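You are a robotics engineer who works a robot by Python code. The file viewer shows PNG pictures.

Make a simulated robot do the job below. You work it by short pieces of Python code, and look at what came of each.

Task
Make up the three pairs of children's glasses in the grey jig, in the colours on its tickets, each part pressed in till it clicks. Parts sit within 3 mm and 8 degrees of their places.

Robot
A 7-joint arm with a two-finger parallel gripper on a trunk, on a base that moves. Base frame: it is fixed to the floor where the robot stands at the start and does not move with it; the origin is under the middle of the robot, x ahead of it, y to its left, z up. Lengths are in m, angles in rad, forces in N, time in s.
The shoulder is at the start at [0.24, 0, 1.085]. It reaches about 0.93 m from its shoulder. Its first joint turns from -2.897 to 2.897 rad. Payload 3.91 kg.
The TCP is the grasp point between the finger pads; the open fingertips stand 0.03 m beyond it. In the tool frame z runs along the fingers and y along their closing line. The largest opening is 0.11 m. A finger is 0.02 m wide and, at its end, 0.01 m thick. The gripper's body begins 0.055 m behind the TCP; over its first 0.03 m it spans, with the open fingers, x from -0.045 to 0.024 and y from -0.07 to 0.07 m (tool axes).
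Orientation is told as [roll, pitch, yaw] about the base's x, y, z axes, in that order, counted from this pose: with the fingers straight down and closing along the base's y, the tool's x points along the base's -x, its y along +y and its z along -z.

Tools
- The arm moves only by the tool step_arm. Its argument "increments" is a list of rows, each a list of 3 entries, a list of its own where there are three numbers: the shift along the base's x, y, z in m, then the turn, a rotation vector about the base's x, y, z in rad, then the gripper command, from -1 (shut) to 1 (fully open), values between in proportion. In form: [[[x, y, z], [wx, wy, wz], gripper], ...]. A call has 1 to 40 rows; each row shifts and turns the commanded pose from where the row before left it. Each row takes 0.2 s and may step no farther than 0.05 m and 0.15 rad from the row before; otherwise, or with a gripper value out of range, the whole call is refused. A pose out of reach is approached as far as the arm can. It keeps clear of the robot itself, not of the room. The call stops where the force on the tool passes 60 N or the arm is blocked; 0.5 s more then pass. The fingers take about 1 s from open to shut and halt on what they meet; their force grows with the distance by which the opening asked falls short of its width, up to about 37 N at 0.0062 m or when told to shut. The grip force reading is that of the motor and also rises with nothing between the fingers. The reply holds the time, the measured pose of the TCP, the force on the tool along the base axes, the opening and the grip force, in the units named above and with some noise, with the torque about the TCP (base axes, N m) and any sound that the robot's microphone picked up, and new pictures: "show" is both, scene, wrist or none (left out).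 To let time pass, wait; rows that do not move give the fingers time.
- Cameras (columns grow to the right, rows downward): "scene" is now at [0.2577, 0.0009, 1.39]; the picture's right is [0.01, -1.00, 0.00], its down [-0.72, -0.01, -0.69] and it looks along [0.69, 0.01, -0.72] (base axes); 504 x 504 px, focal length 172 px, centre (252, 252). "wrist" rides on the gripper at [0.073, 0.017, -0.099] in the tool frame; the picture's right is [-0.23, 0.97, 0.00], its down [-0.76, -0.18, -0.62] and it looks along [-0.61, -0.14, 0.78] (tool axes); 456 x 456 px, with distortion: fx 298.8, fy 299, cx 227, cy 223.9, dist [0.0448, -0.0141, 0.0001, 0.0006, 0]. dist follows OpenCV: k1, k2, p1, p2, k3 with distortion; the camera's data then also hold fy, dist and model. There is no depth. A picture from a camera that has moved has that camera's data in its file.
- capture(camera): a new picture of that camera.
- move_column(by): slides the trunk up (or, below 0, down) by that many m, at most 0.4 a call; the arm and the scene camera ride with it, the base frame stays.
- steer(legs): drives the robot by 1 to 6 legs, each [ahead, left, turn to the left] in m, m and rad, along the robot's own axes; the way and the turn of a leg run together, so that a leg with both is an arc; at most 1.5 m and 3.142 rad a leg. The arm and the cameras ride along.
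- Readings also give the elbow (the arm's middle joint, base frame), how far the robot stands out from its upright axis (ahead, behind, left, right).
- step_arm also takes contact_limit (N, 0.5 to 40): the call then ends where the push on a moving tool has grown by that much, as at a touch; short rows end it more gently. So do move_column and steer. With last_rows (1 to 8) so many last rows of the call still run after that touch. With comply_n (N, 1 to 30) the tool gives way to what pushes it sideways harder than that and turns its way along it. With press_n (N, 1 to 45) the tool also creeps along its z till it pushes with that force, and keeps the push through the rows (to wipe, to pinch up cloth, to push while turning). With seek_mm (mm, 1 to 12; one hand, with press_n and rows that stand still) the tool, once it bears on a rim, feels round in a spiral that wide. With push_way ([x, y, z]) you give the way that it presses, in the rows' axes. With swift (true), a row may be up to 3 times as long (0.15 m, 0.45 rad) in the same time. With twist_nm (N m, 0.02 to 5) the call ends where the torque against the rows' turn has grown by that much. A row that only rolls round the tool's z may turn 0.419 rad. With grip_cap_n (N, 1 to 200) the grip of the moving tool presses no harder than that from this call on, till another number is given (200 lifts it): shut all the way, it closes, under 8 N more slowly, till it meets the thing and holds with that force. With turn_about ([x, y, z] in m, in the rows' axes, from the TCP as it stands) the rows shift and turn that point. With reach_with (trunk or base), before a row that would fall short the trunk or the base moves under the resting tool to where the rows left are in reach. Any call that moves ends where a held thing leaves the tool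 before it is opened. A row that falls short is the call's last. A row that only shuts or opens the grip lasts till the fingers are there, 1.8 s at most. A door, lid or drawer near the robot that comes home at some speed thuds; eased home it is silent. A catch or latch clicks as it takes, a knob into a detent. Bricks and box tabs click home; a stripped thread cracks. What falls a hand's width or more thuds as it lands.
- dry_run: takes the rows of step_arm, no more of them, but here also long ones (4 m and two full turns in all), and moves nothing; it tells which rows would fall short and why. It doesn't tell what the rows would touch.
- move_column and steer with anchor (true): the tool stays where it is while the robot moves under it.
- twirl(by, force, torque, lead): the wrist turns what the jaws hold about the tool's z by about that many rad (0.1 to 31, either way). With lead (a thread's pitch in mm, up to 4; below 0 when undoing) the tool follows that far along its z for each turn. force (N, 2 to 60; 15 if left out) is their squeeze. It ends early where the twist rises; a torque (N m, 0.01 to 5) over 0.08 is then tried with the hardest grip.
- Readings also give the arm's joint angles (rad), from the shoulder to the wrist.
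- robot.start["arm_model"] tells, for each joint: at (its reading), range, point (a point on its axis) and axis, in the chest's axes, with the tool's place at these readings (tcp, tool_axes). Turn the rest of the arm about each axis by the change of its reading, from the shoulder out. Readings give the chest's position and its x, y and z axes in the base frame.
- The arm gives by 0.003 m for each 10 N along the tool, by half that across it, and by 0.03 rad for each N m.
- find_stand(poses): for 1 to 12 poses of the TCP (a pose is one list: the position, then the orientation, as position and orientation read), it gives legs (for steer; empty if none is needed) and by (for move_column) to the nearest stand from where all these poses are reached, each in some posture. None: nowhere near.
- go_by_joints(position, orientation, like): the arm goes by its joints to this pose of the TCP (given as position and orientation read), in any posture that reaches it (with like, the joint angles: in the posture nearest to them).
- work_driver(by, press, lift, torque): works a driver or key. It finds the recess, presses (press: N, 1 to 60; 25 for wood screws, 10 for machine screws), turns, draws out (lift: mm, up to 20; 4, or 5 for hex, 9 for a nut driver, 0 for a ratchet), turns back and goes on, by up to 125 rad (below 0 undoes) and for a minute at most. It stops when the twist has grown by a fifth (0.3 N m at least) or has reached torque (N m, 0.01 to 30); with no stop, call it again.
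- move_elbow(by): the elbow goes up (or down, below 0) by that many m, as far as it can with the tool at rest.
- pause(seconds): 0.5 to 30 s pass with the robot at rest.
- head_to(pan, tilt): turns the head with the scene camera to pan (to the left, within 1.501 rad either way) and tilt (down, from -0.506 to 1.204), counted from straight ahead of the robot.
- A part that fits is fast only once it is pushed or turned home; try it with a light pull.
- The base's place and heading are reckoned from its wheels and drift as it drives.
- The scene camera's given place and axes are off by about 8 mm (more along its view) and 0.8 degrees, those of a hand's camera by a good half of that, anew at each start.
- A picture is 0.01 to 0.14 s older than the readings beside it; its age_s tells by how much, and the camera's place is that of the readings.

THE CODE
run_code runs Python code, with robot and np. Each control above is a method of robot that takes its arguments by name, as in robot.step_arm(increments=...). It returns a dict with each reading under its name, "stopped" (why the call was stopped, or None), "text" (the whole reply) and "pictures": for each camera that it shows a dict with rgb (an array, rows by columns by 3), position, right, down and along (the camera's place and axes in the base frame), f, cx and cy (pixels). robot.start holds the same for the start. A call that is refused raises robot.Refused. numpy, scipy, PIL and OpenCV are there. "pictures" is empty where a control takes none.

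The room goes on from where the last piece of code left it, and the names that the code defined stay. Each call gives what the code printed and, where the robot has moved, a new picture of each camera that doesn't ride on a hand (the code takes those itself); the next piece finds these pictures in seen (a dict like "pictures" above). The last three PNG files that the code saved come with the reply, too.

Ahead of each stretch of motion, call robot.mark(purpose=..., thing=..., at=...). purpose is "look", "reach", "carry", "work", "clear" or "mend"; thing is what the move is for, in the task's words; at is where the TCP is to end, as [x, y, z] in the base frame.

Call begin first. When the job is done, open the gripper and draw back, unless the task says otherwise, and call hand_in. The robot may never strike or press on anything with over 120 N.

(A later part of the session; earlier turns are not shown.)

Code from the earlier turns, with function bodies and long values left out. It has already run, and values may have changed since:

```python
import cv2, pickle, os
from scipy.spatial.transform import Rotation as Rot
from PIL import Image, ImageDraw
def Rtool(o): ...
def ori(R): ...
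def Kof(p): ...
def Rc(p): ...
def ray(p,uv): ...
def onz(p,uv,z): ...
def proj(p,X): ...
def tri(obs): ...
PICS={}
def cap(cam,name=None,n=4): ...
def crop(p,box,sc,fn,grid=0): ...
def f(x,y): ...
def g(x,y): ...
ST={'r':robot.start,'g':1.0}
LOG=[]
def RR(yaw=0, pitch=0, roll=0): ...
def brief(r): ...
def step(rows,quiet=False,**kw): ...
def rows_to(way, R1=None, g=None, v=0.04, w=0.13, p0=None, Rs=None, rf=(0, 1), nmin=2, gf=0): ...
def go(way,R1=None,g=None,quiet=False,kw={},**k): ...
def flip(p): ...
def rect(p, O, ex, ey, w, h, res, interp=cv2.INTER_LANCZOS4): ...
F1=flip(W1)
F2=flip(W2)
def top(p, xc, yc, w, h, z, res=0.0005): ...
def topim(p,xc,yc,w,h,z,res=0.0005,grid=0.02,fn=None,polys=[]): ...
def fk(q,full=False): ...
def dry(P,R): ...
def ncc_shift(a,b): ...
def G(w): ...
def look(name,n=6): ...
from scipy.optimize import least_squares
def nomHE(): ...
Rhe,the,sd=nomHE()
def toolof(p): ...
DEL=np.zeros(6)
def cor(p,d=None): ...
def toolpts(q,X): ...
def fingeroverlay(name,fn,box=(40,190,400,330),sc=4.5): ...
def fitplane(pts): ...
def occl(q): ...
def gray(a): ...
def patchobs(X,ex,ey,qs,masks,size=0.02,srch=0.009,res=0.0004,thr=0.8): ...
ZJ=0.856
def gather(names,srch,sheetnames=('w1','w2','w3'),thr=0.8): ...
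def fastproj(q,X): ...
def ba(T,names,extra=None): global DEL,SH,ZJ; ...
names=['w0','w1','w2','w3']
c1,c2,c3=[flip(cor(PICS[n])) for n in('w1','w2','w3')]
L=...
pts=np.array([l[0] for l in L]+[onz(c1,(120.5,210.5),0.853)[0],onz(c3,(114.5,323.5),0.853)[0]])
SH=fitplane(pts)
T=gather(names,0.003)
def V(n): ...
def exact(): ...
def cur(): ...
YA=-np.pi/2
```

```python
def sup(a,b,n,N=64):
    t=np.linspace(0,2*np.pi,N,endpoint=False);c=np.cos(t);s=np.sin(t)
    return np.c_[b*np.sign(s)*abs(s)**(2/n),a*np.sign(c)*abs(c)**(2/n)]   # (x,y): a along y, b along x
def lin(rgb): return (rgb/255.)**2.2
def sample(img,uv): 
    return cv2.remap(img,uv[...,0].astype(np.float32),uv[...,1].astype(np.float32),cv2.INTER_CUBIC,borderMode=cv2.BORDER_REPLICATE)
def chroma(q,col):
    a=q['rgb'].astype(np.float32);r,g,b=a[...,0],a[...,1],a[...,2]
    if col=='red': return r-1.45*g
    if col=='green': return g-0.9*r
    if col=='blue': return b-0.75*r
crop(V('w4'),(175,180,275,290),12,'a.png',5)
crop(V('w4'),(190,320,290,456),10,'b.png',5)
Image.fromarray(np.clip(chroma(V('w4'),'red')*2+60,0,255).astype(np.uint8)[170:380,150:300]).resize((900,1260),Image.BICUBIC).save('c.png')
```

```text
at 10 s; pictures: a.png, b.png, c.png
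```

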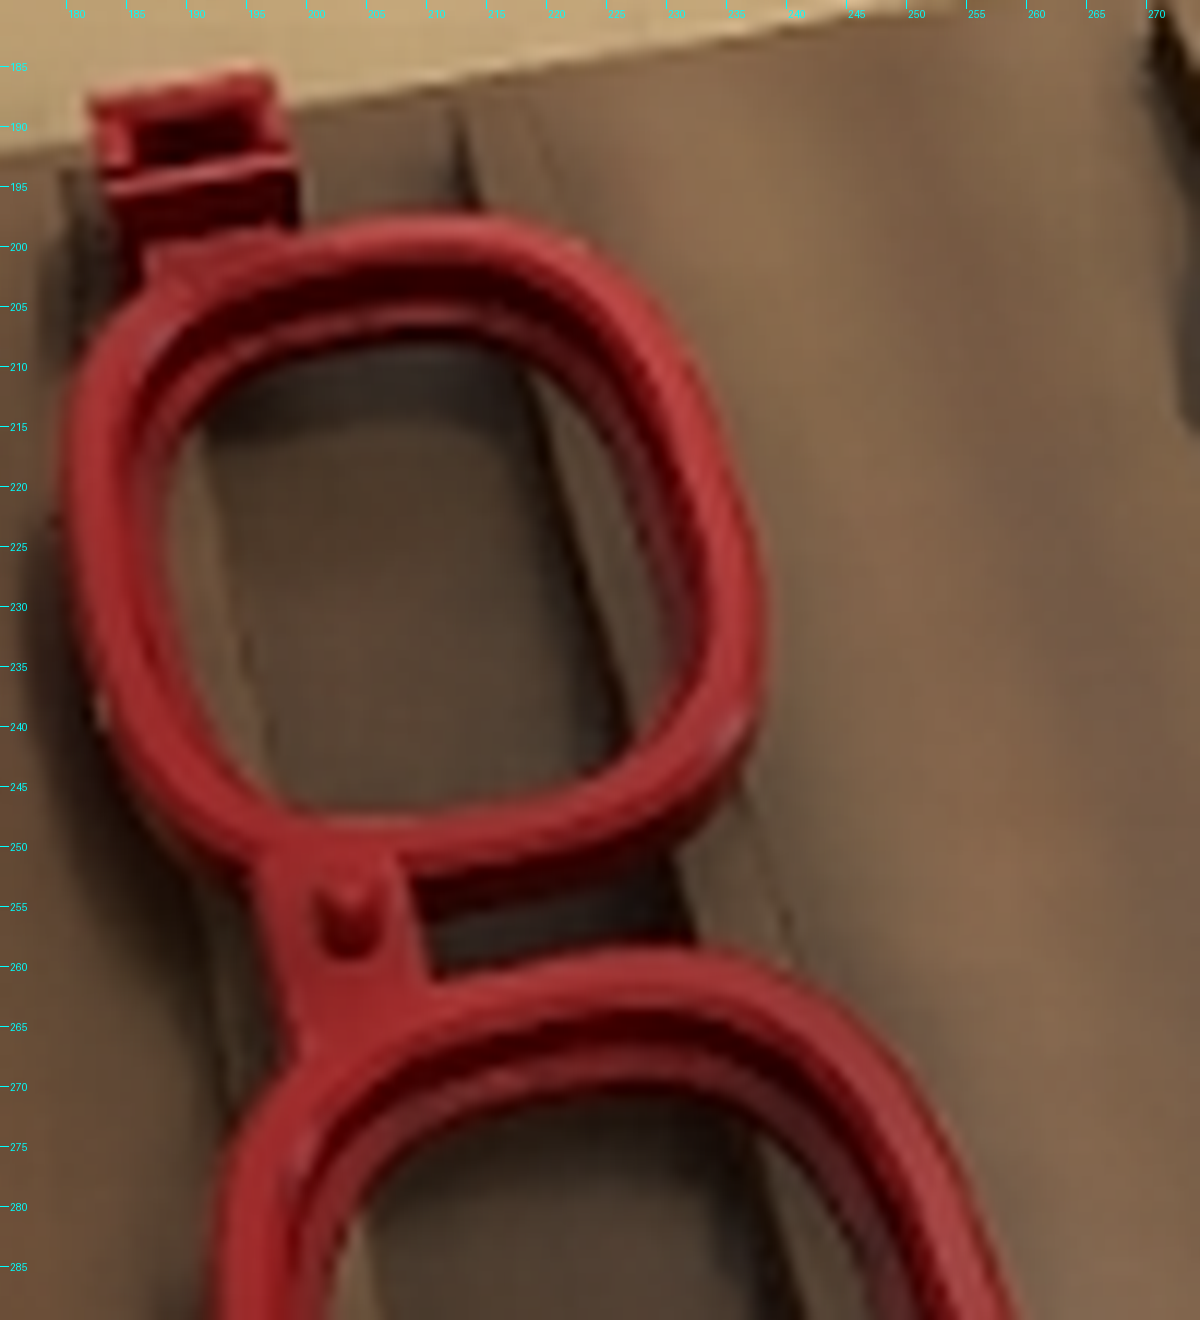

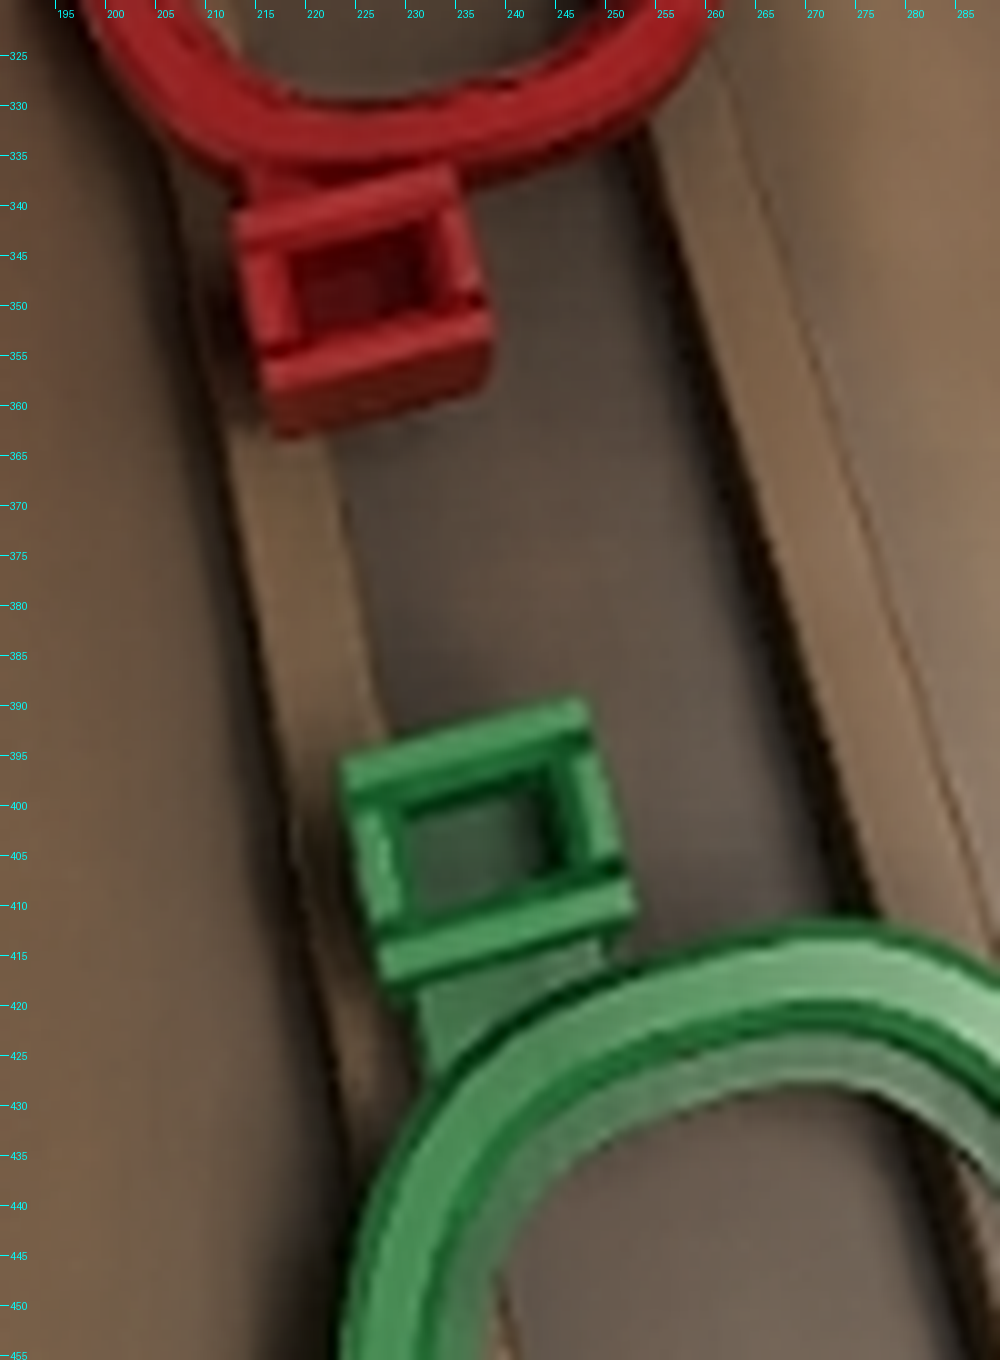

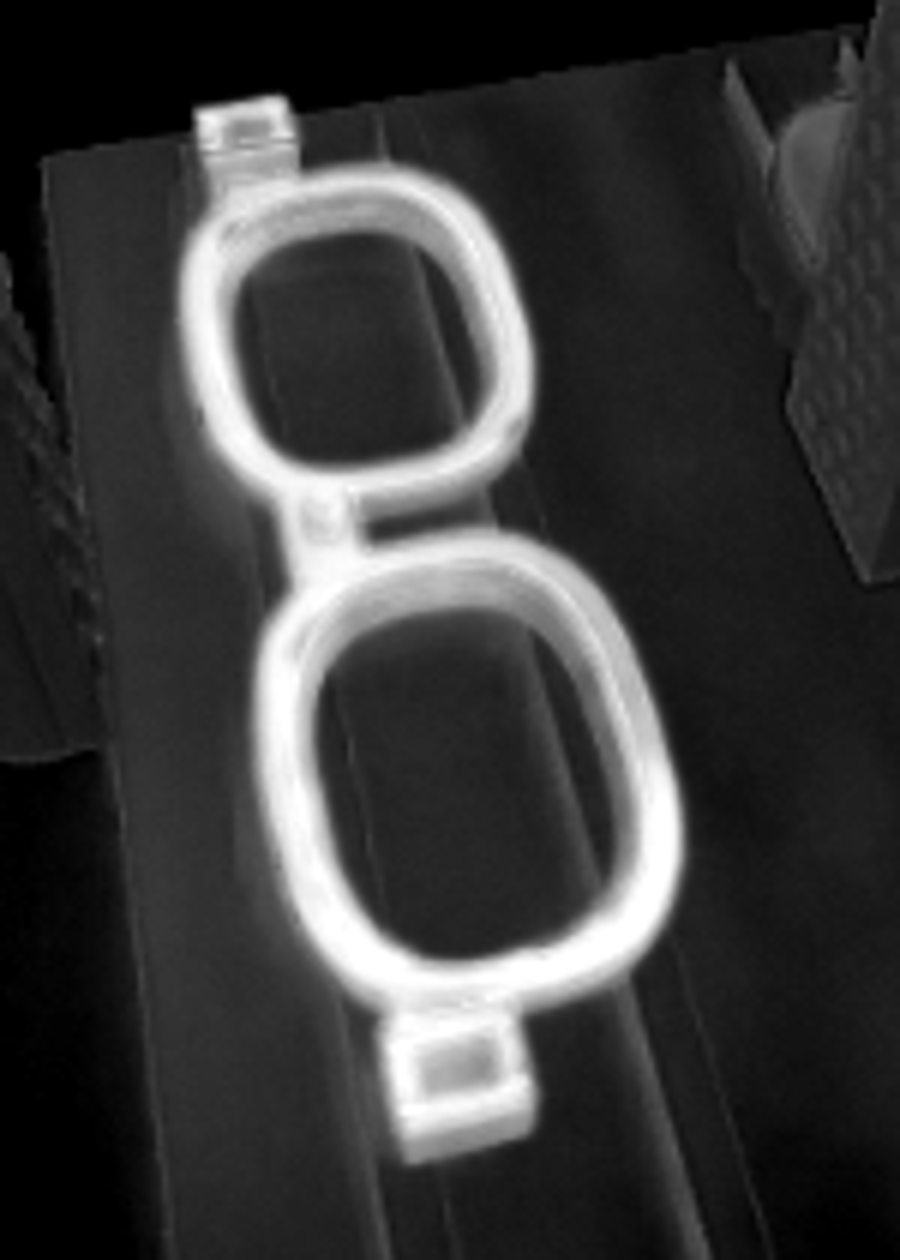

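```python
def contour(ch,thr,mask=None,up=5,minlen=40,stepn=4):
    a=cv2.resize(ch,None,fx=up,fy=up,interpolation=cv2.INTER_CUBIC)
    cs,_=cv2.findContours((a>thr).astype(np.uint8),cv2.RETR_LIST,cv2.CHAIN_APPROX_NONE)
    cs=[c[::stepn,0,:] for c in cs if len(c)>minlen]
    if not cs: return np.zeros((0,2))
    uv=(np.vstack(cs)+.5)/up-.5
    ok=(uv>1.5).all(1)&(uv<453.5).all(1);uv=uv[ok]
    if mask is not None: uv=uv[mask[uv[:,1].round().astype(int),uv[:,0].round().astype(int)]==0]
    return uv
def sdsup(x,y,a,b,n):
    X=abs(x)/b+1e-9;Y=abs(y)/a+1e-9;F=(X**n+Y**n)**(1/n)
    g=np.hypot((X/F)**(n-1)/b,(Y/F)**(n-1)/a);return (F-1)/g
def sdbox(x,y,hx,hy):
    qx=abs(x)-hx;qy=abs(y)-hy;return np.hypot(np.maximum(qx,0),np.maximum(qy,0))+np.minimum(np.maximum(qx,qy),0)
FS=dict(c=0.0292,ao=0.0255,bo=0.0205,no=2.8,ai=0.0197,bi=0.0147,ni=2.8,ds=0.002,zl=0.002,t=0.006,uh=0.0615,vh=0.0075,hu=0.0046,hv=0.0063,hh=0.012,vb=0.0085,hb=0.004,hl=0.005)
def frontsd(o,d,S):
    # o,d: ray in the front's frame (z=0 its underside)
    def at(z): 
        t=(z-o[2])/d[:,2];return o[0]+t*d[:,0],abs(o[1]+t*d[:,1])
    out=[]
    for z,e in ((0,0),(S['zl'],0),(S['zl'],S['ds']),((S['zl']+S['t'])/2,S['ds']),(S['t'],S['ds'])):
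        x,y=at(z);out.append(np.maximum(sdsup(x,y-S['c'],S['ao'],S['bo'],S['no']),-sdsup(x,y-S['c'],S['ai']+e,S['bi']+e,S['ni'])))
    for z in (0,S['t']/2,S['t']):
        x,y=at(z);out.append(sdbox(x-S['vb'],y,S['hb'],0.0085))
    for z in (0,S['t']*.8):
        x,y=at(z);out.append(sdbox(x-S['vh'],y-0.056,S['hl'],0.004))
    for z in np.linspace(0,S['hh'],4):
        x,y=at(z);out.append(sdbox(x-S['vh'],y-S['uh'],S['hv'],S['hu']))
    return np.min(out,0)
THR=dict(red=30,green=22,blue=22)
def Rz(a): return Rot.from_euler('z',a).as_matrix()
def frontpts(name,col,pose=None,tol=0.004,mask=True):
    q=cor(PICS[name]);uv=contour(chroma(q,col),THR[col],occl(q) if mask is True else mask)
    if pose is not None and len(uv):
        P,R=pose;d=ray(q,uv)@R;o=(q['position']-P)@R;uv=uv[abs(frontsd(o,d,FS))<tol]
    return uv
def drawpts(name,sets,box,sc,fn):
    q=flip(cor(PICS[name]));x0,y0,x1,y1=box
    im=Image.fromarray(q['rgb'][y0:y1,x0:x1]).resize((int((x1-x0)*sc),int((y1-y0)*sc)),Image.LANCZOS);d=ImageDraw.Draw(im)
    for uv,col in sets:
        for u,v in (455-uv-[x0,y0]+.5)*sc: d.ellipse([u-1,v-1,u+1,v+1],fill=col)
    im.save(fn)
FP=dict(red=[0.8132,-0.3605,0.0],green=[0.813,-0.2135,0.],blue=[0.813,-0.058,0.]);Z0=0.866
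def fpose(col,z=None): 
    v=FP[col];return np.array([v[0],v[1],Z0 if z is None else z]),Rz(v[2])
for n,c in(('w1','blue'),('w3','green'),('w4','red'),('w4','green')):
    ch=chroma(cor(PICS[n]),c);P,R=fpose(c);print(n,c,np.percentile(ch,[50,90,99,99.7]))
def fitfronts(obs,keys):
    global Z0
    data=[(n,c,frontpts(n,c,fpose(c))) for n,c in obs];cols=sorted({c for n,c in obs})
    rays=[(cor(PICS[n]),c,ray(cor(PICS[n]),uv)) for n,c,uv in data]
    x0=np.r_[[FS[k] for k in keys],Z0,np.ravel([FP[c] for c in cols])]
    def un(x):
        S=dict(FS);S.update(zip(keys,x));k=len(keys);return S,x[k],dict(zip(cols,x[k+1:].reshape(-1,3)))
    def res(x,det=False):
        S,z,F=un(x);out=[]
        for q,c,d in rays:
            P=np.array([F[c][0],F[c][1],z]);R=Rz(F[c][2]);dist=np.linalg.norm(q['position']-P)
            e=frontsd((q['position']-P)@R,d@R,S)/dist*299;out.append(e)
            if det: print(c,len(e),np.median(e).round(2),(1.48*np.median(abs(e))).round(2))
        return np.concatenate(out)
    s=least_squares(res,x0,loss='cauchy',f_scale=0.4,x_scale=np.maximum(abs(x0)*0+0.001,[1 if k in('no','ni') else 0 for k in keys]+[0]*(len(x0)-len(keys))))
    S,Z0,F=un(s.x);FS.update(S);FP.update({c:list(v) for c,v in F.items()});res(s.x,True)
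    print({k:round(float(v),4) for k,v in FS.items()},round(Z0,4),{c:np.round(v,4) for c,v in FP.items()})
    return data
obs=[('w1','blue'),('w1','green'),('w1','red'),('w3','green'),('w3','red'),('w4','red'),('w4','green')]
data=fitfronts(obs,['c','ao','bo','no','ai','bi','ni','t','uh','vh','hu','hv','hh','vb','hb'])
data=fitfronts(obs,['c','ao','bo','no','ai','bi','ni','t','uh','vh','hu','hv','hh','vb','hb','ds','hl'])
def silh(name,sdfun,pose,box,up=3):
    q=cor(PICS[name]);x0,y0,x1,y1=box
    u,v=np.meshgrid(np.arange(x0,x1,1/up),np.arange(y0,y1,1/up));uv=455-np.c_[u.ravel(),v.ravel()]
    P,R=pose;s=sdfun((q['position']-P)@R,ray(q,uv)@R).reshape(u.shape).astype(np.float32)
    cs,_=cv2.findContours((cv2.resize(s,None,fx=2,fy=2,interpolation=cv2.INTER_LINEAR)<0).astype(np.uint8),cv2.RETR_LIST,cv2.CHAIN_APPROX_NONE)
    if not cs: return np.zeros((0,2))
    c=np.vstack([c[::5,0,:] for c in cs]);return 455-(((c+.5)/2-.5)/up+[x0,y0])
box=(170,175,290,370)
drawpts('w4',[(silh('w4',lambda o,d:frontsd(o,d,FS),fpose('red'),box),(0,255,255))],box,7,'a.png')
box=(140,170,230,440)
drawpts('w3',[(silh('w3',lambda o,d:frontsd(o,d,FS),fpose(c),box),(255,255,0)) for c in('red','green')],box,6,'b.png')
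```

```text
w1 blue [ 4.75 27.25 43.75 72.  ]
w3 green [ 0.40000153 10.30000305 54.26500225 77.90000153]
w4 red [-27.70000458  -7.85000229  76.6499939   93.6499939 ]
w4 green [-7.5         4.30000305 36.90000153 65.        ]
blue 376 0.25 0.48
green 79 -0.06 0.46
red 248 0.27 0.67
green 740 -0.03 0.36
red 436 -0.04 0.48
red 953 -0.11 0.42
green 351 0.13 0.36
{'c': 0.0301, 'ao': 0.0262, 'bo': 0.0211, 'no': 2.7479, 'ai': 0.0205, 'bi': 0.0151, 'ni': 2.7572, 'ds': 0.002, 'zl': 0.002, 't': 0.006, 'uh': 0.0624, 'vh': 0.0081, 'hu': 0.0049, 'hv': 0.0064, 'hh': 0.0098, 'vb': 0.0095, 'hb': 0.0048, 'hl': 0.005} 0.8637 {'red': array([ 0.8128, -0.3634,  0.002 ]), 'green': array([ 0.8126, -0.2116, -0.005 ]), 'blue': array([ 8.132e-01, -5.890e-02,  7.000e-04])}
blue 378 0.23 0.47
green 86 -0.06 0.45
red 248 0.28 0.71
green 754 -0.02 0.36
red 437 -0.06 0.5
red 953 -0.11 0.42
green 347 0.13 0.35
{'c': 0.0301, 'ao': 0.0262, 'bo': 0.0211, 'no': 2.7444, 'ai': 0.0205, 'bi': 0.0151, 'ni': 2.7603, 'ds': 0.0019, 'zl': 0.002, 't': 0.0059, 'uh': 0.0624, 'vh': 0.0081, 'hu': 0.0049, 'hv': 0.0064, 'hh': 0.0098, 'vb': 0.0095, 'hb': 0.0048, 'hl': 0.0049} 0.8637 {'red': array([ 0.8128, -0.3634,  0.0019]), 'green': array([ 0.8126, -0.2116, -0.005 ]), 'blue': array([ 8.133e-01, -5.890e-02,  7.000e-04])}
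at 10 s; pictures: a.png, b.png
```

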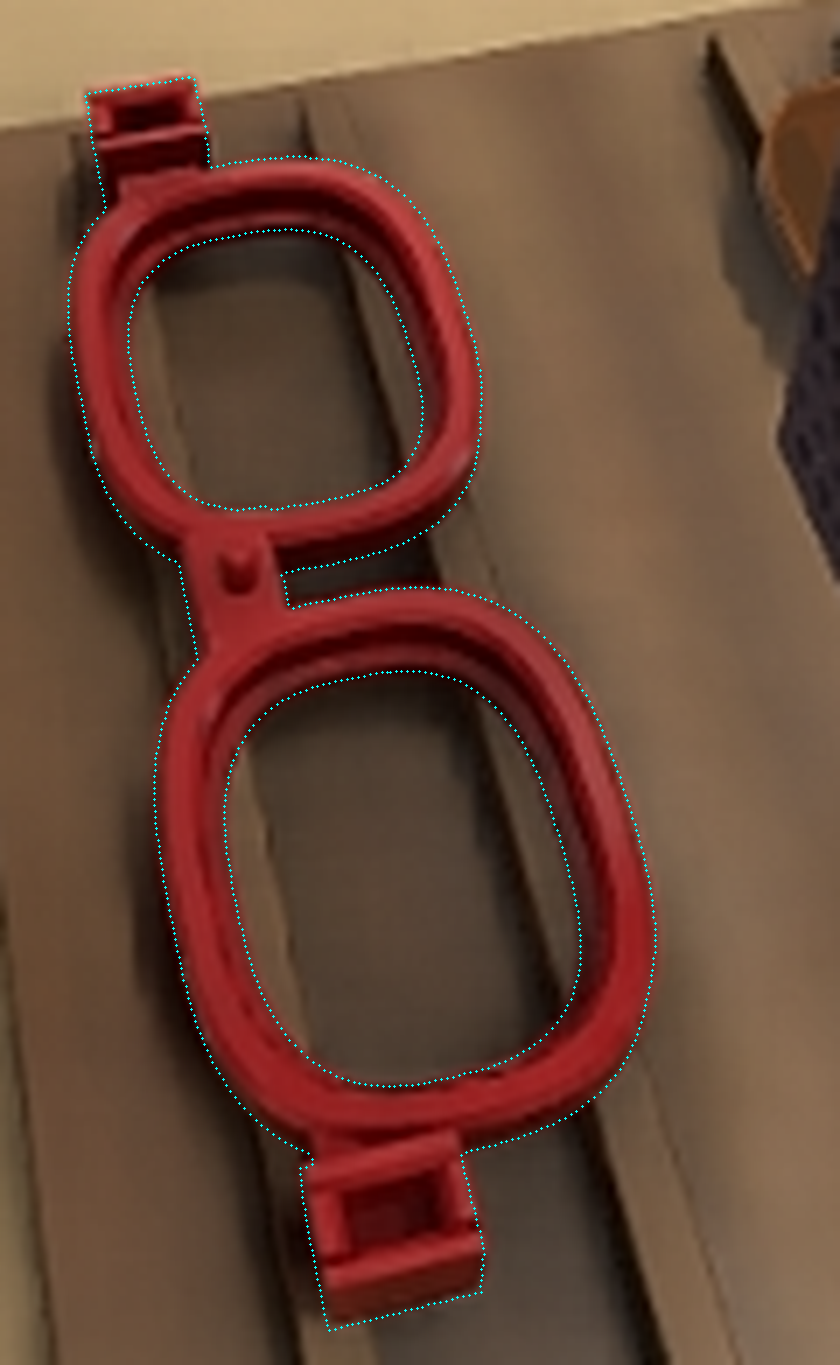

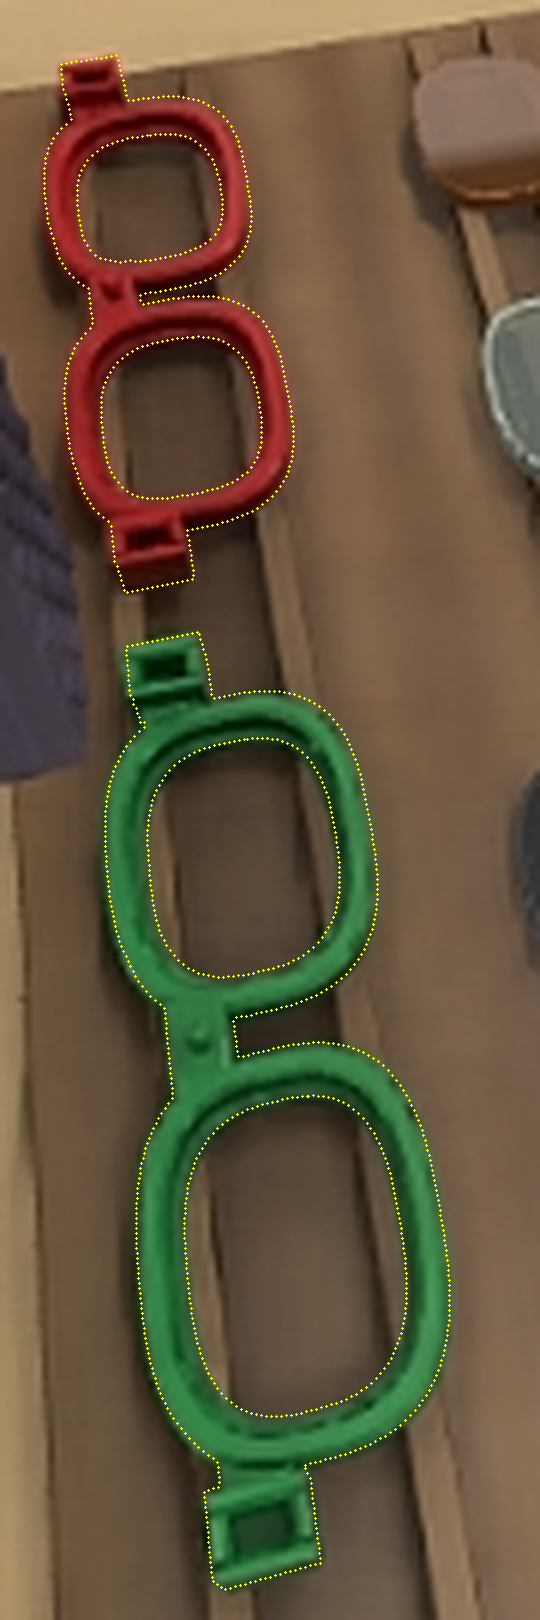

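```python
def gam(p,g=0.6): q=dict(p);q['rgb']=(255*(p['rgb']/255.)**g).astype(np.uint8);return q
def montage(fns,out,cols=3):
    ims=[Image.open(f) for f in fns];w=max(i.width for i in ims);h=max(i.height for i in ims)
    M=Image.new('RGB',(w*min(cols,len(ims)),h*((len(ims)+cols-1)//cols)))
    for k,i in enumerate(ims): M.paste(i,((k%cols)*w,(k//cols)*h))
    M.save(out)
os.makedirs('/tmp/t',exist_ok=True)
fs=[]
for k,(n,b) in enumerate([('w2',(80,255,130,315)),('w3',(115,250,165,310)),('w4',(128,245,178,305)),('w2',(312,212,362,272)),('w3',(283,217,333,277)),('w4',(272,220,322,280))]):
    crop(gam(V(n)),b,11,'/tmp/t/%d.bmp'%k,5);fs.append('/tmp/t/%d.bmp'%k)
montage(fs,'a.png')
```

```text
at 10 s; pictures: a.png
```

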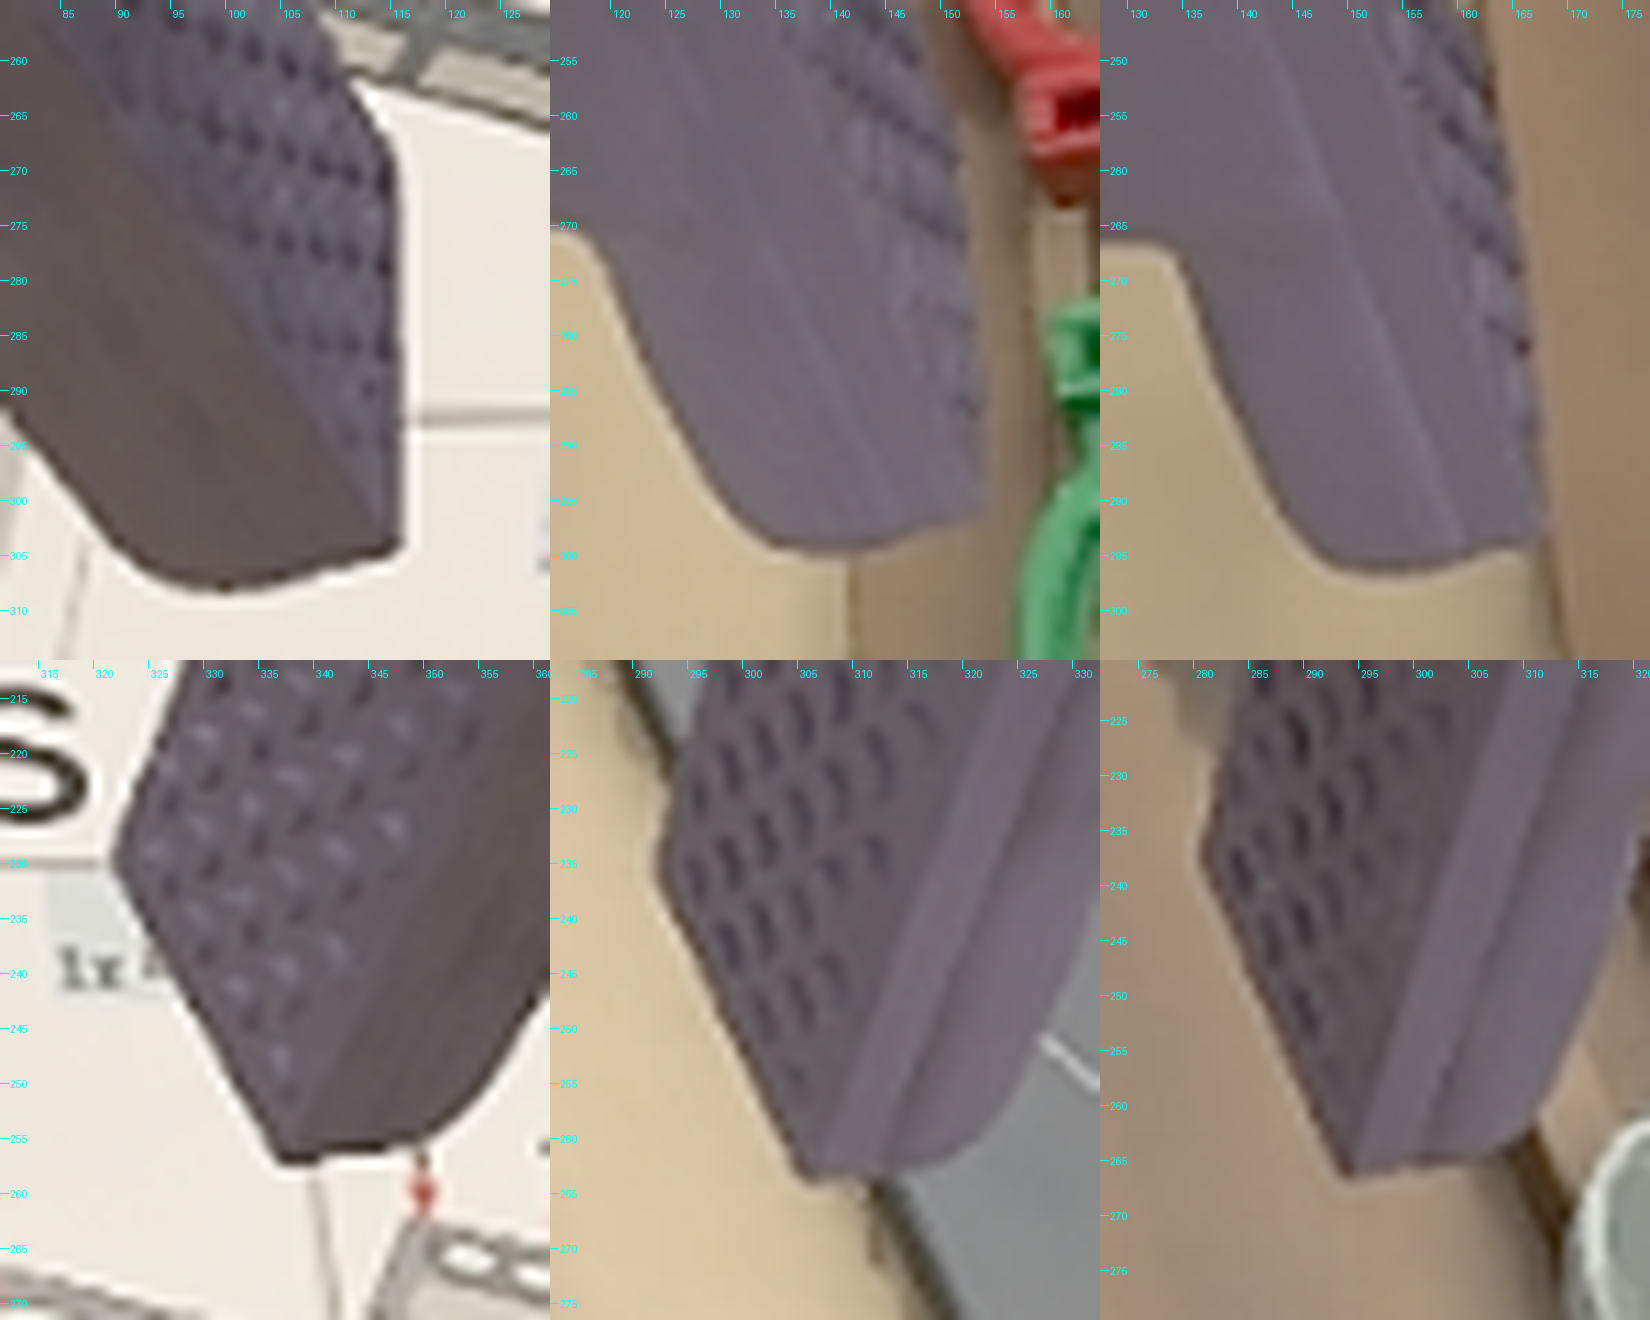

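```python
FO=[('w2',1,1,(116.2,304.3)),('w2',1,-1,(115.8,268.5)),('w2',-1,1,(337.0,257.7)),('w2',-1,-1,(321.3,230.0)),
('w3',1,1,(154.2,296.2)),('w3',-1,1,(305.6,264.4)),('w3',-1,-1,(292.0,235.8)),('w4',1,1,(168.4,293.2)),('w4',-1,1,(293.8,266.8)),('w4',-1,-1,(280.6,237.9))]
HW={'w2':.055,'w3':.0375,'w4':.031}
def fres(x):
    out=[]
    for n,s,e,uv in FO:
        q=V(n);out+=list(proj(q,toolpts(q,[[x[0]+e*x[1],x[2]+s*(HW[n]+x[3]),x[4]]]))[0]-uv)
    return out
s=least_squares(fres,[0,.01,0,0,.03],x_scale=.001);print((s.x*1000).round(2),np.round(s.fun,1),np.sqrt(np.diag(np.linalg.inv(s.jac.T@s.jac)))*300)
Rhe2,the2,sd=nomHE();print(the2,the,np.degrees(Rot.from_matrix(Rhe2@Rhe.T).as_rotvec()))
```

```text
[-1.42  9.67 -0.37  0.95 28.38] [-0.  -0.1  0.4  0.8  0.1  0.2  0.2 -0.3  0.1 -0.1 -0.1  0.  -0.1 -0.4
 -0.3 -0.  -0.3  0.1  0.1 -0.4] [0.38029403 0.0726325  0.0942888  0.21101207 0.61600297]
[ 0.07347608  0.01690903 -0.09910706] [ 0.07332932  0.01690362 -0.09922369] [ 0.00341675 -0.00853191  0.00081258]
at 10 s; pictures: none, as the robot has not moved
```

```python
FT=[0.0097,0.00095,0.0295]
def joint(T,names,fobs,fkeys=['c','ao','bo','ai','bi','t','uh','hh'],wf=1.0,pose_sd=None):
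    global DEL,ZJ,SH,Z0,FT
    pairs={}
    for kind,X,o in T:
        ks=list(o)
        for n in ks[1:]: pairs.setdefault((kind,ks[0],n),[]).append(np.r_[o[ks[0]],o[n]])
    pairs={k:np.array(v) for k,v in pairs.items()}
    c0,n0=SH
    fd=[(n,c,frontpts(n,c,fpose(c),0.0015)[::3]) for n,c in fobs];cols=sorted({c for n,c in fobs})
    x0=np.r_[DEL,ZJ,0,0,0,FT,Z0,[FS[k] for k in fkeys],np.ravel([FP[c] for c in cols])];k=14+len(fkeys)
    def un(x):
        n=n0+np.array([0,x[8],0])+x[9]*np.cross(n0,[0,1,0]);n/=np.linalg.norm(n)
        S=dict(FS);S.update(zip(fkeys,x[14:k]))
        return x[:6],x[6],(c0+x[7]*n0,n),x[10:13],x[13],S,dict(zip(cols,x[k:].reshape(-1,3)))
    def res(x,det=False):
        d,zj,sh,ft,z0,S,F=un(x);qs={n:cor(PICS[n],d) for n in names};out=[]
        for (kind,a,b),v in pairs.items():
            c,n=(np.array([0,0,zj]),np.array([0,0,1.])) if kind=='j' else sh
            dd=ray(qs[a],v[:,:2]);o=qs[a]['position'];X=o+dd*((c-o)@n/(dd@n))[:,None]
            e=fastproj(qs[b],X)-v[:,2:]
            if det: print(kind,a,b,len(v),np.median(e,0).round(2),(1.48*np.median(abs(e-np.median(e,0)),0)).round(2))
            out.append(e.ravel()/0.2/max(1,np.sqrt(len(v)/15)))
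        for n,c,uv in fd:
            q=qs[n];P=np.array([F[c][0],F[c][1],z0]);R=Rz(F[c][2]);dist=np.linalg.norm(q['position']-P)
            e=frontsd((q['position']-P)@R,ray(q,uv)@R,S)/dist*299;out.append(e/0.5/max(1,np.sqrt(len(e)/40)))
            if det: print(n,c,len(e),np.median(e).round(2),(1.48*np.median(abs(e))).round(2))
        e=np.concatenate([455-fastproj(qs[n],toolpts(qs[n],[[e*ft[0],s*(HW[n]+ft[1]),ft[2]]]))[0]-uv for n,s,e,uv in FO])
        if det: print('fingers',e.round(1))
        out.append(e/0.6*wf);out.append([(ft[2]-0.03)/0.0015])
        out.append(d[:3]/0.005);out.append(d[3:]/0.009)
        return np.concatenate(out)
    s=least_squares(res,x0,loss='soft_l1',x_scale=0.001)
    DEL,ZJ,SH,FT,Z0,S,F=un(s.x);FS.update(S);FP.update({c:list(v) for c,v in F.items()});res(s.x,True)
    sd=np.sqrt(np.diag(np.linalg.pinv(s.jac.T@s.jac)))
    print('cost',s.cost,'DEL mm',(DEL[:3]*1000).round(2),'deg',np.degrees(DEL[3:]).round(3),'ZJ',round(ZJ,4),'Z0',round(Z0,4),'FT',np.round(FT,4),'sd',(sd[:7]*1000).round(2))
    print({k:round(float(FS[k]),4) for k in fkeys},{c:np.round(v,4) for c,v in FP.items()})
names=['w0','w1','w2','w3','w4']
T=gather(names,0.003)
joint(T,names,obs,wf=0.01)
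joint(T,names,obs,wf=1)
```

```text
j w1 w3 13 [-0.01  0.06] [0.06 0.04]
j w1 w0 31 [-0.02 -0.16] [0.07 0.09]
j w3 w1 6 [-0.09  0.05] [0.02 0.04]
s w2 w1 36 [0.34 0.02] [0.19 0.16]
s w3 w2 1 [-0.23 -0.11] [0. 0.]
s w3 w1 1 [0.04 0.05] [0. 0.]
w1 blue 111 0.14 0.41
w1 green 28 -0.09 0.5
w1 red 60 0.24 0.45
w3 green 252 -0.0 0.37
w3 red 137 -0.02 0.44
w4 red 303 -0.15 0.45
w4 green 110 0.07 0.24
fingers [-0.3  2.2  0.2  4.7 -0.4  2.2  0.4  3.1 -0.2  2.1 -0.6  2.1  0.1  3.
 -0.7  2.1 -0.7  2.1  0.3  3. ]
cost 112.52672918898129 DEL mm [ 6.43  1.97 -2.77] deg [ 0.041 -0.068  0.228] ZJ 0.8582 Z0 0.8636 FT [0.0092 0.001  0.03  ] sd [0.25 0.32 0.4  0.69 0.75 0.24 0.36]
{'c': 0.0301, 'ao': 0.0261, 'bo': 0.021, 'ai': 0.0204, 'bi': 0.0151, 't': 0.006, 'uh': 0.0623, 'hh': 0.0096} {'red': array([ 0.8128, -0.3629,  0.0021]), 'green': array([ 0.8127, -0.2114, -0.0049]), 'blue': array([ 0.8132, -0.0588, -0.0024])}
j w1 w3 13 [-0.01  0.06] [0.05 0.04]
j w1 w0 31 [-0.03 -0.21] [0.06 0.08]
j w3 w1 6 [-0.08  0.07] [0.02 0.03]
s w2 w1 36 [0.33 0.04] [0.18 0.18]
s w3 w2 1 [-0.25 -0.13] [0. 0.]
s w3 w1 1 [0.1  0.07] [0. 0.]
w1 blue 111 0.18 0.37
w1 green 30 -0.08 0.32
w1 red 64 0.23 0.48
w3 green 253 -0.01 0.38
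w3 red 140 0.03 0.44
w4 red 307 -0.14 0.45
w4 green 111 0.05 0.23
fingers [-0.4  0.   0.1  1.1  0.4  0.2  0.4 -0.2  0.2 -0.1 -0.2  0.1 -0.2 -0.2
 -0.1 -0.1 -0.5  0.2 -0.1 -0.1]
cost 120.30636774978518 DEL mm [ 6.64  2.12 -2.38] deg [ 0.056 -0.098  0.227] ZJ 0.8578 Z0 0.8634 FT [0.0095 0.0005 0.0279] sd [0.23 0.14 0.4  0.39 0.64 0.24 0.35]
{'c': 0.03, 'ao': 0.0261, 'bo': 0.021, 'ai': 0.0203, 'bi': 0.0151, 't': 0.0061, 'uh': 0.0622, 'hh': 0.0098} {'red': array([ 0.8129, -0.3627,  0.0023]), 'green': array([ 0.8128, -0.2114, -0.0043]), 'blue': array([ 0.8131, -0.0587, -0.0023])}
at 10 s; pictures: none, as the robot has not moved
```

```python
tg=[np.array(a) for a in([0.56,-0.03,1.13],[0.74291,-0.02006,1.12233],[0.775,-0.19,1.04],[0.812,-0.330,0.94])]
ex=[toolof(PICS[n])[0] for n in('w0','w1','w2','w3','w4')]
fr=[np.array(robot.start['position']),np.array(LOG[0]['position']),np.array(LOG[1]['position']),ex[3]]
c=ex[0].copy()
for i in range(4):
    inc=tg[i]-fr[i];c=c+inc
    print('err vs summed cmd',((ex[i+1]-c)*1000).round(1),' vs last true+inc',((ex[i+1]-ex[i]-inc)*1000).round(1))
def perr(P,R):
    p,r=exact();print('at',p.round(4),'err mm',((p-P)*1000).round(2),'mrad',(Rot.from_matrix(r@R.T).as_rotvec()*1000).round(1))
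P,Rf=fpose('red');Pg=P+Rf@[0,0.030,0];Pg[2]=0.894;Rg=RR(YA+FP['red'][2])
r=go(Pg,Rg,v=0.015)
perr(Pg,Rg)
look('w5');crop(gam(V('w5'),.8),(120,130,350,400),5,'a.png',10)
```

```text
err vs summed cmd [ 0.3 -2.1  0.9]  vs last true+inc [ 0.3 -2.1  0.9]
err vs summed cmd [0.  1.2 0.5]  vs last true+inc [-0.2  3.2 -0.4]
err vs summed cmd [ 1.  -1.3  0.2]  vs last true+inc [ 1.  -2.5 -0.3]
err vs summed cmd [ 1.6 -0.6 -1.4]  vs last true+inc [ 0.6  0.7 -1.6]
{'t': 11.2, 'position': [0.8111, -0.3322, 0.894], 'orientation': [0.001, -0.005, -1.569], 'wrist_force': [-0.1, 0.1, 0.4], 'moment': [0.0, 0.04, 0.0], 'grip_width': 0.0621, 'finger_force': 0.0, 'stopped': None}
   >> joints allow a turn about the tool's z of: [4.538, -1.396]
at [ 0.8107 -0.3321  0.8939] err mm [-2.18  0.55 -0.13] mrad [-5.1  1.5 -3.2]
at 11 s; pictures: scene, a.png
```

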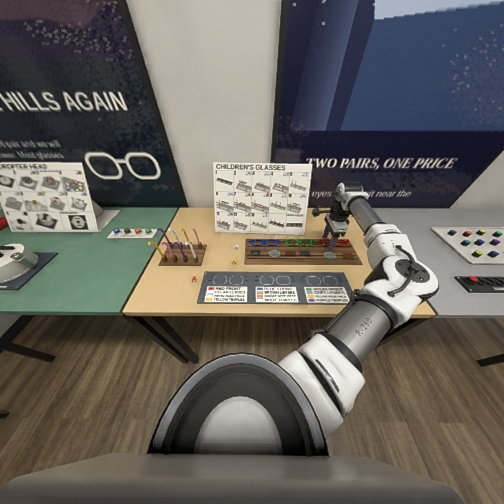

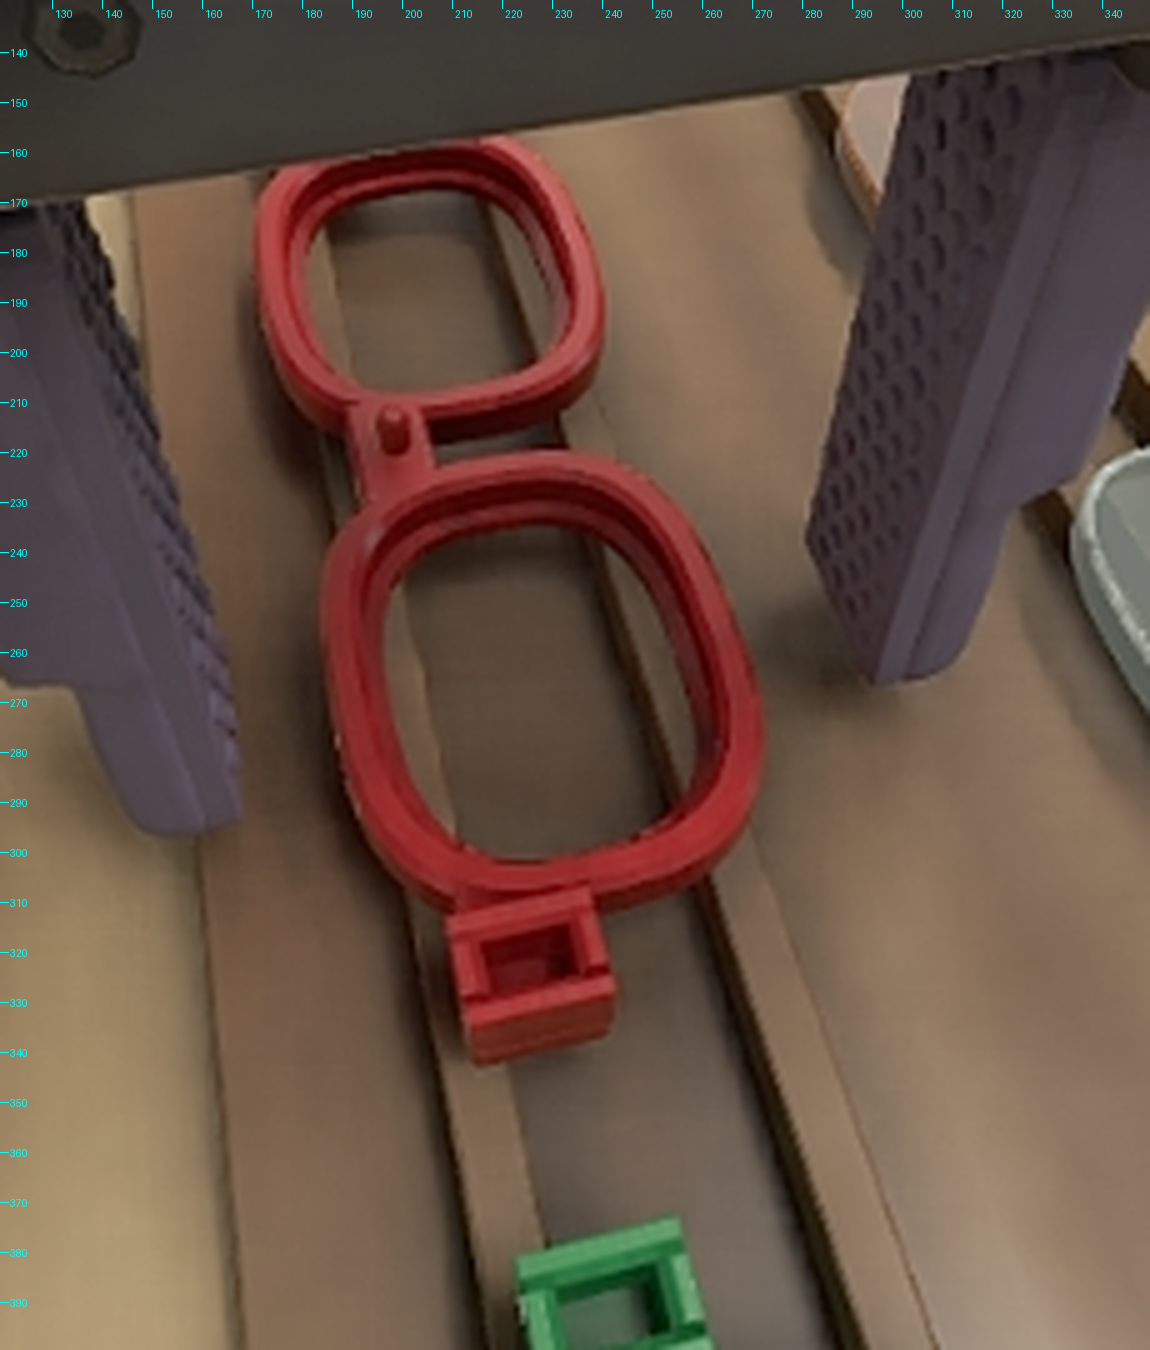

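```python
names+=['w5'];obs+=[('w5','red'),('w5','green')]
joint(T,names,obs,wf=1)
# keep the commanded pose
CMD={'P':c+(Pg-ex[4]),'R':None}
CMD['R']=Rot.from_rotvec(np.array([-5.1,1.5,-3.2])*0e-3).as_matrix()@Rot.from_matrix(Rg@toolof(PICS['w4'])[1].T).as_matrix()@RR(YA)
print(CMD['P'],Rot.from_matrix(CMD['R']@Rg.T).as_rotvec())
TRK=[]
def step(rows,quiet=False,**kw):
    q0=ST['r']['joint angles']
    r=robot.step_arm(increments=rows,**kw);ST['r']=r;ST['g']=rows[-1][2];LOG.append(r)
    p,R=exact()
    if r['stopped'] is None and 'press_n' not in kw and 'comply_n' not in kw:
        for d,w,g in rows: CMD['P']=CMD['P']+d;CMD['R']=Rot.from_rotvec(w).as_matrix()@CMD['R']
        TRK.append((CMD['P'].copy(),CMD['R'].copy(),p,R,q0,r['joint angles'],rows))
    else: CMD['P']=p.copy();CMD['R']=R.copy()
    if not quiet:
        brief(r);print('   exact',p.round(4),'off cmd mm',((p-CMD['P'])*1000).round(1),'mrad',(Rot.from_matrix(R@CMD['R'].T).as_rotvec()*1000).round(1))
    return r
def go(way,R1=None,g=None,quiet=False,kw={},**k):   # from the commanded pose
    return step(rows_to(way,R1,g,p0=CMD['P'],Rs=CMD['R'],**k),quiet=quiet,**kw)
def nudge(P,R=None,g=None,kw={},n=2):   # by the measured error
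    p,r=exact();rv=np.zeros(3) if R is None else Rot.from_matrix(R@r.T).as_rotvec()
    g=ST['g'] if g is None else g
    return step([[((np.array(P)-p)/n).tolist(),(rv/n).tolist(),g]]*n,**kw)
Z3=[0,0,0]
r=step([[[0.002,0,0],[0.004,0,0.002],G(0.05)],[Z3,Z3,-1]],grip_cap_n=25)
look('w6');crop(gam(V('w6'),.8),(120,130,350,400),5,'a.png',10)
```

```text
j w1 w3 13 [0.02 0.04] [0.08 0.08]
j w1 w0 31 [-0.06 -0.16] [0.09 0.06]
j w3 w1 6 [-0.06  0.09] [0.03 0.03]
s w2 w1 36 [ 0.41 -0.  ] [0.22 0.16]
s w3 w2 1 [-0.43 -0.14] [0. 0.]
s w3 w1 1 [0.27 0.04] [0. 0.]
w1 blue 112 0.18 0.41
w1 green 30 -0.12 0.3
w1 red 62 0.18 0.46
w3 green 253 -0.06 0.65
w3 red 141 -0.04 0.41
w4 red 308 -0.37 0.96
w4 green 111 0.05 1.07
w5 red 218 0.14 1.02
w5 green 138 0.15 0.67
fingers [ 0.4 -0.1  0.8  1.   0.9  0.3  0.9 -0.1  1.  -0.2  0.4  0.1  0.4 -0.2
  0.7 -0.1  0.1  0.2  0.5 -0.1]
cost 289.5782698941978 DEL mm [ 6.7   2.83 -1.7 ] deg [ 0.189 -0.149  0.263] ZJ 0.8579 Z0 0.8641 FT [0.0095 0.0005 0.0285] sd [0.18 0.17 0.34 0.41 0.49 0.23 0.33]
{'c': 0.0299, 'ao': 0.026, 'bo': 0.021, 'ai': 0.0203, 'bi': 0.015, 't': 0.0057, 'uh': 0.0619, 'hh': 0.0097} {'red': array([ 0.8128, -0.362 ,  0.005 ]), 'green': array([ 0.8126, -0.2114, -0.0077]), 'blue': array([ 8.128e-01, -5.910e-02, -1.000e-04])}
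[ 0.81125551 -0.3320301   0.89544368] [-0.00525769  0.00068489 -0.00172293]
{'t': 13.0, 'position': [0.8142, -0.333, 0.8952], 'orientation': [0.002, 0.003, -1.572], 'wrist_force': [-0.2, -0.6, 0.6], 'moment': [0.02, 0.0, -0.01], 'grip_width': 0.0408, 'finger_force': 22.4, 'stopped': None}
   >> joints allow a turn about the tool's z of: [4.538, -1.396]
   exact [ 0.8132 -0.3326  0.8953] off cmd mm [-0.  -0.6 -0.1] mrad [ 3.3 -1.2 -4.5]
at 13 s; pictures: scene, a.png
```

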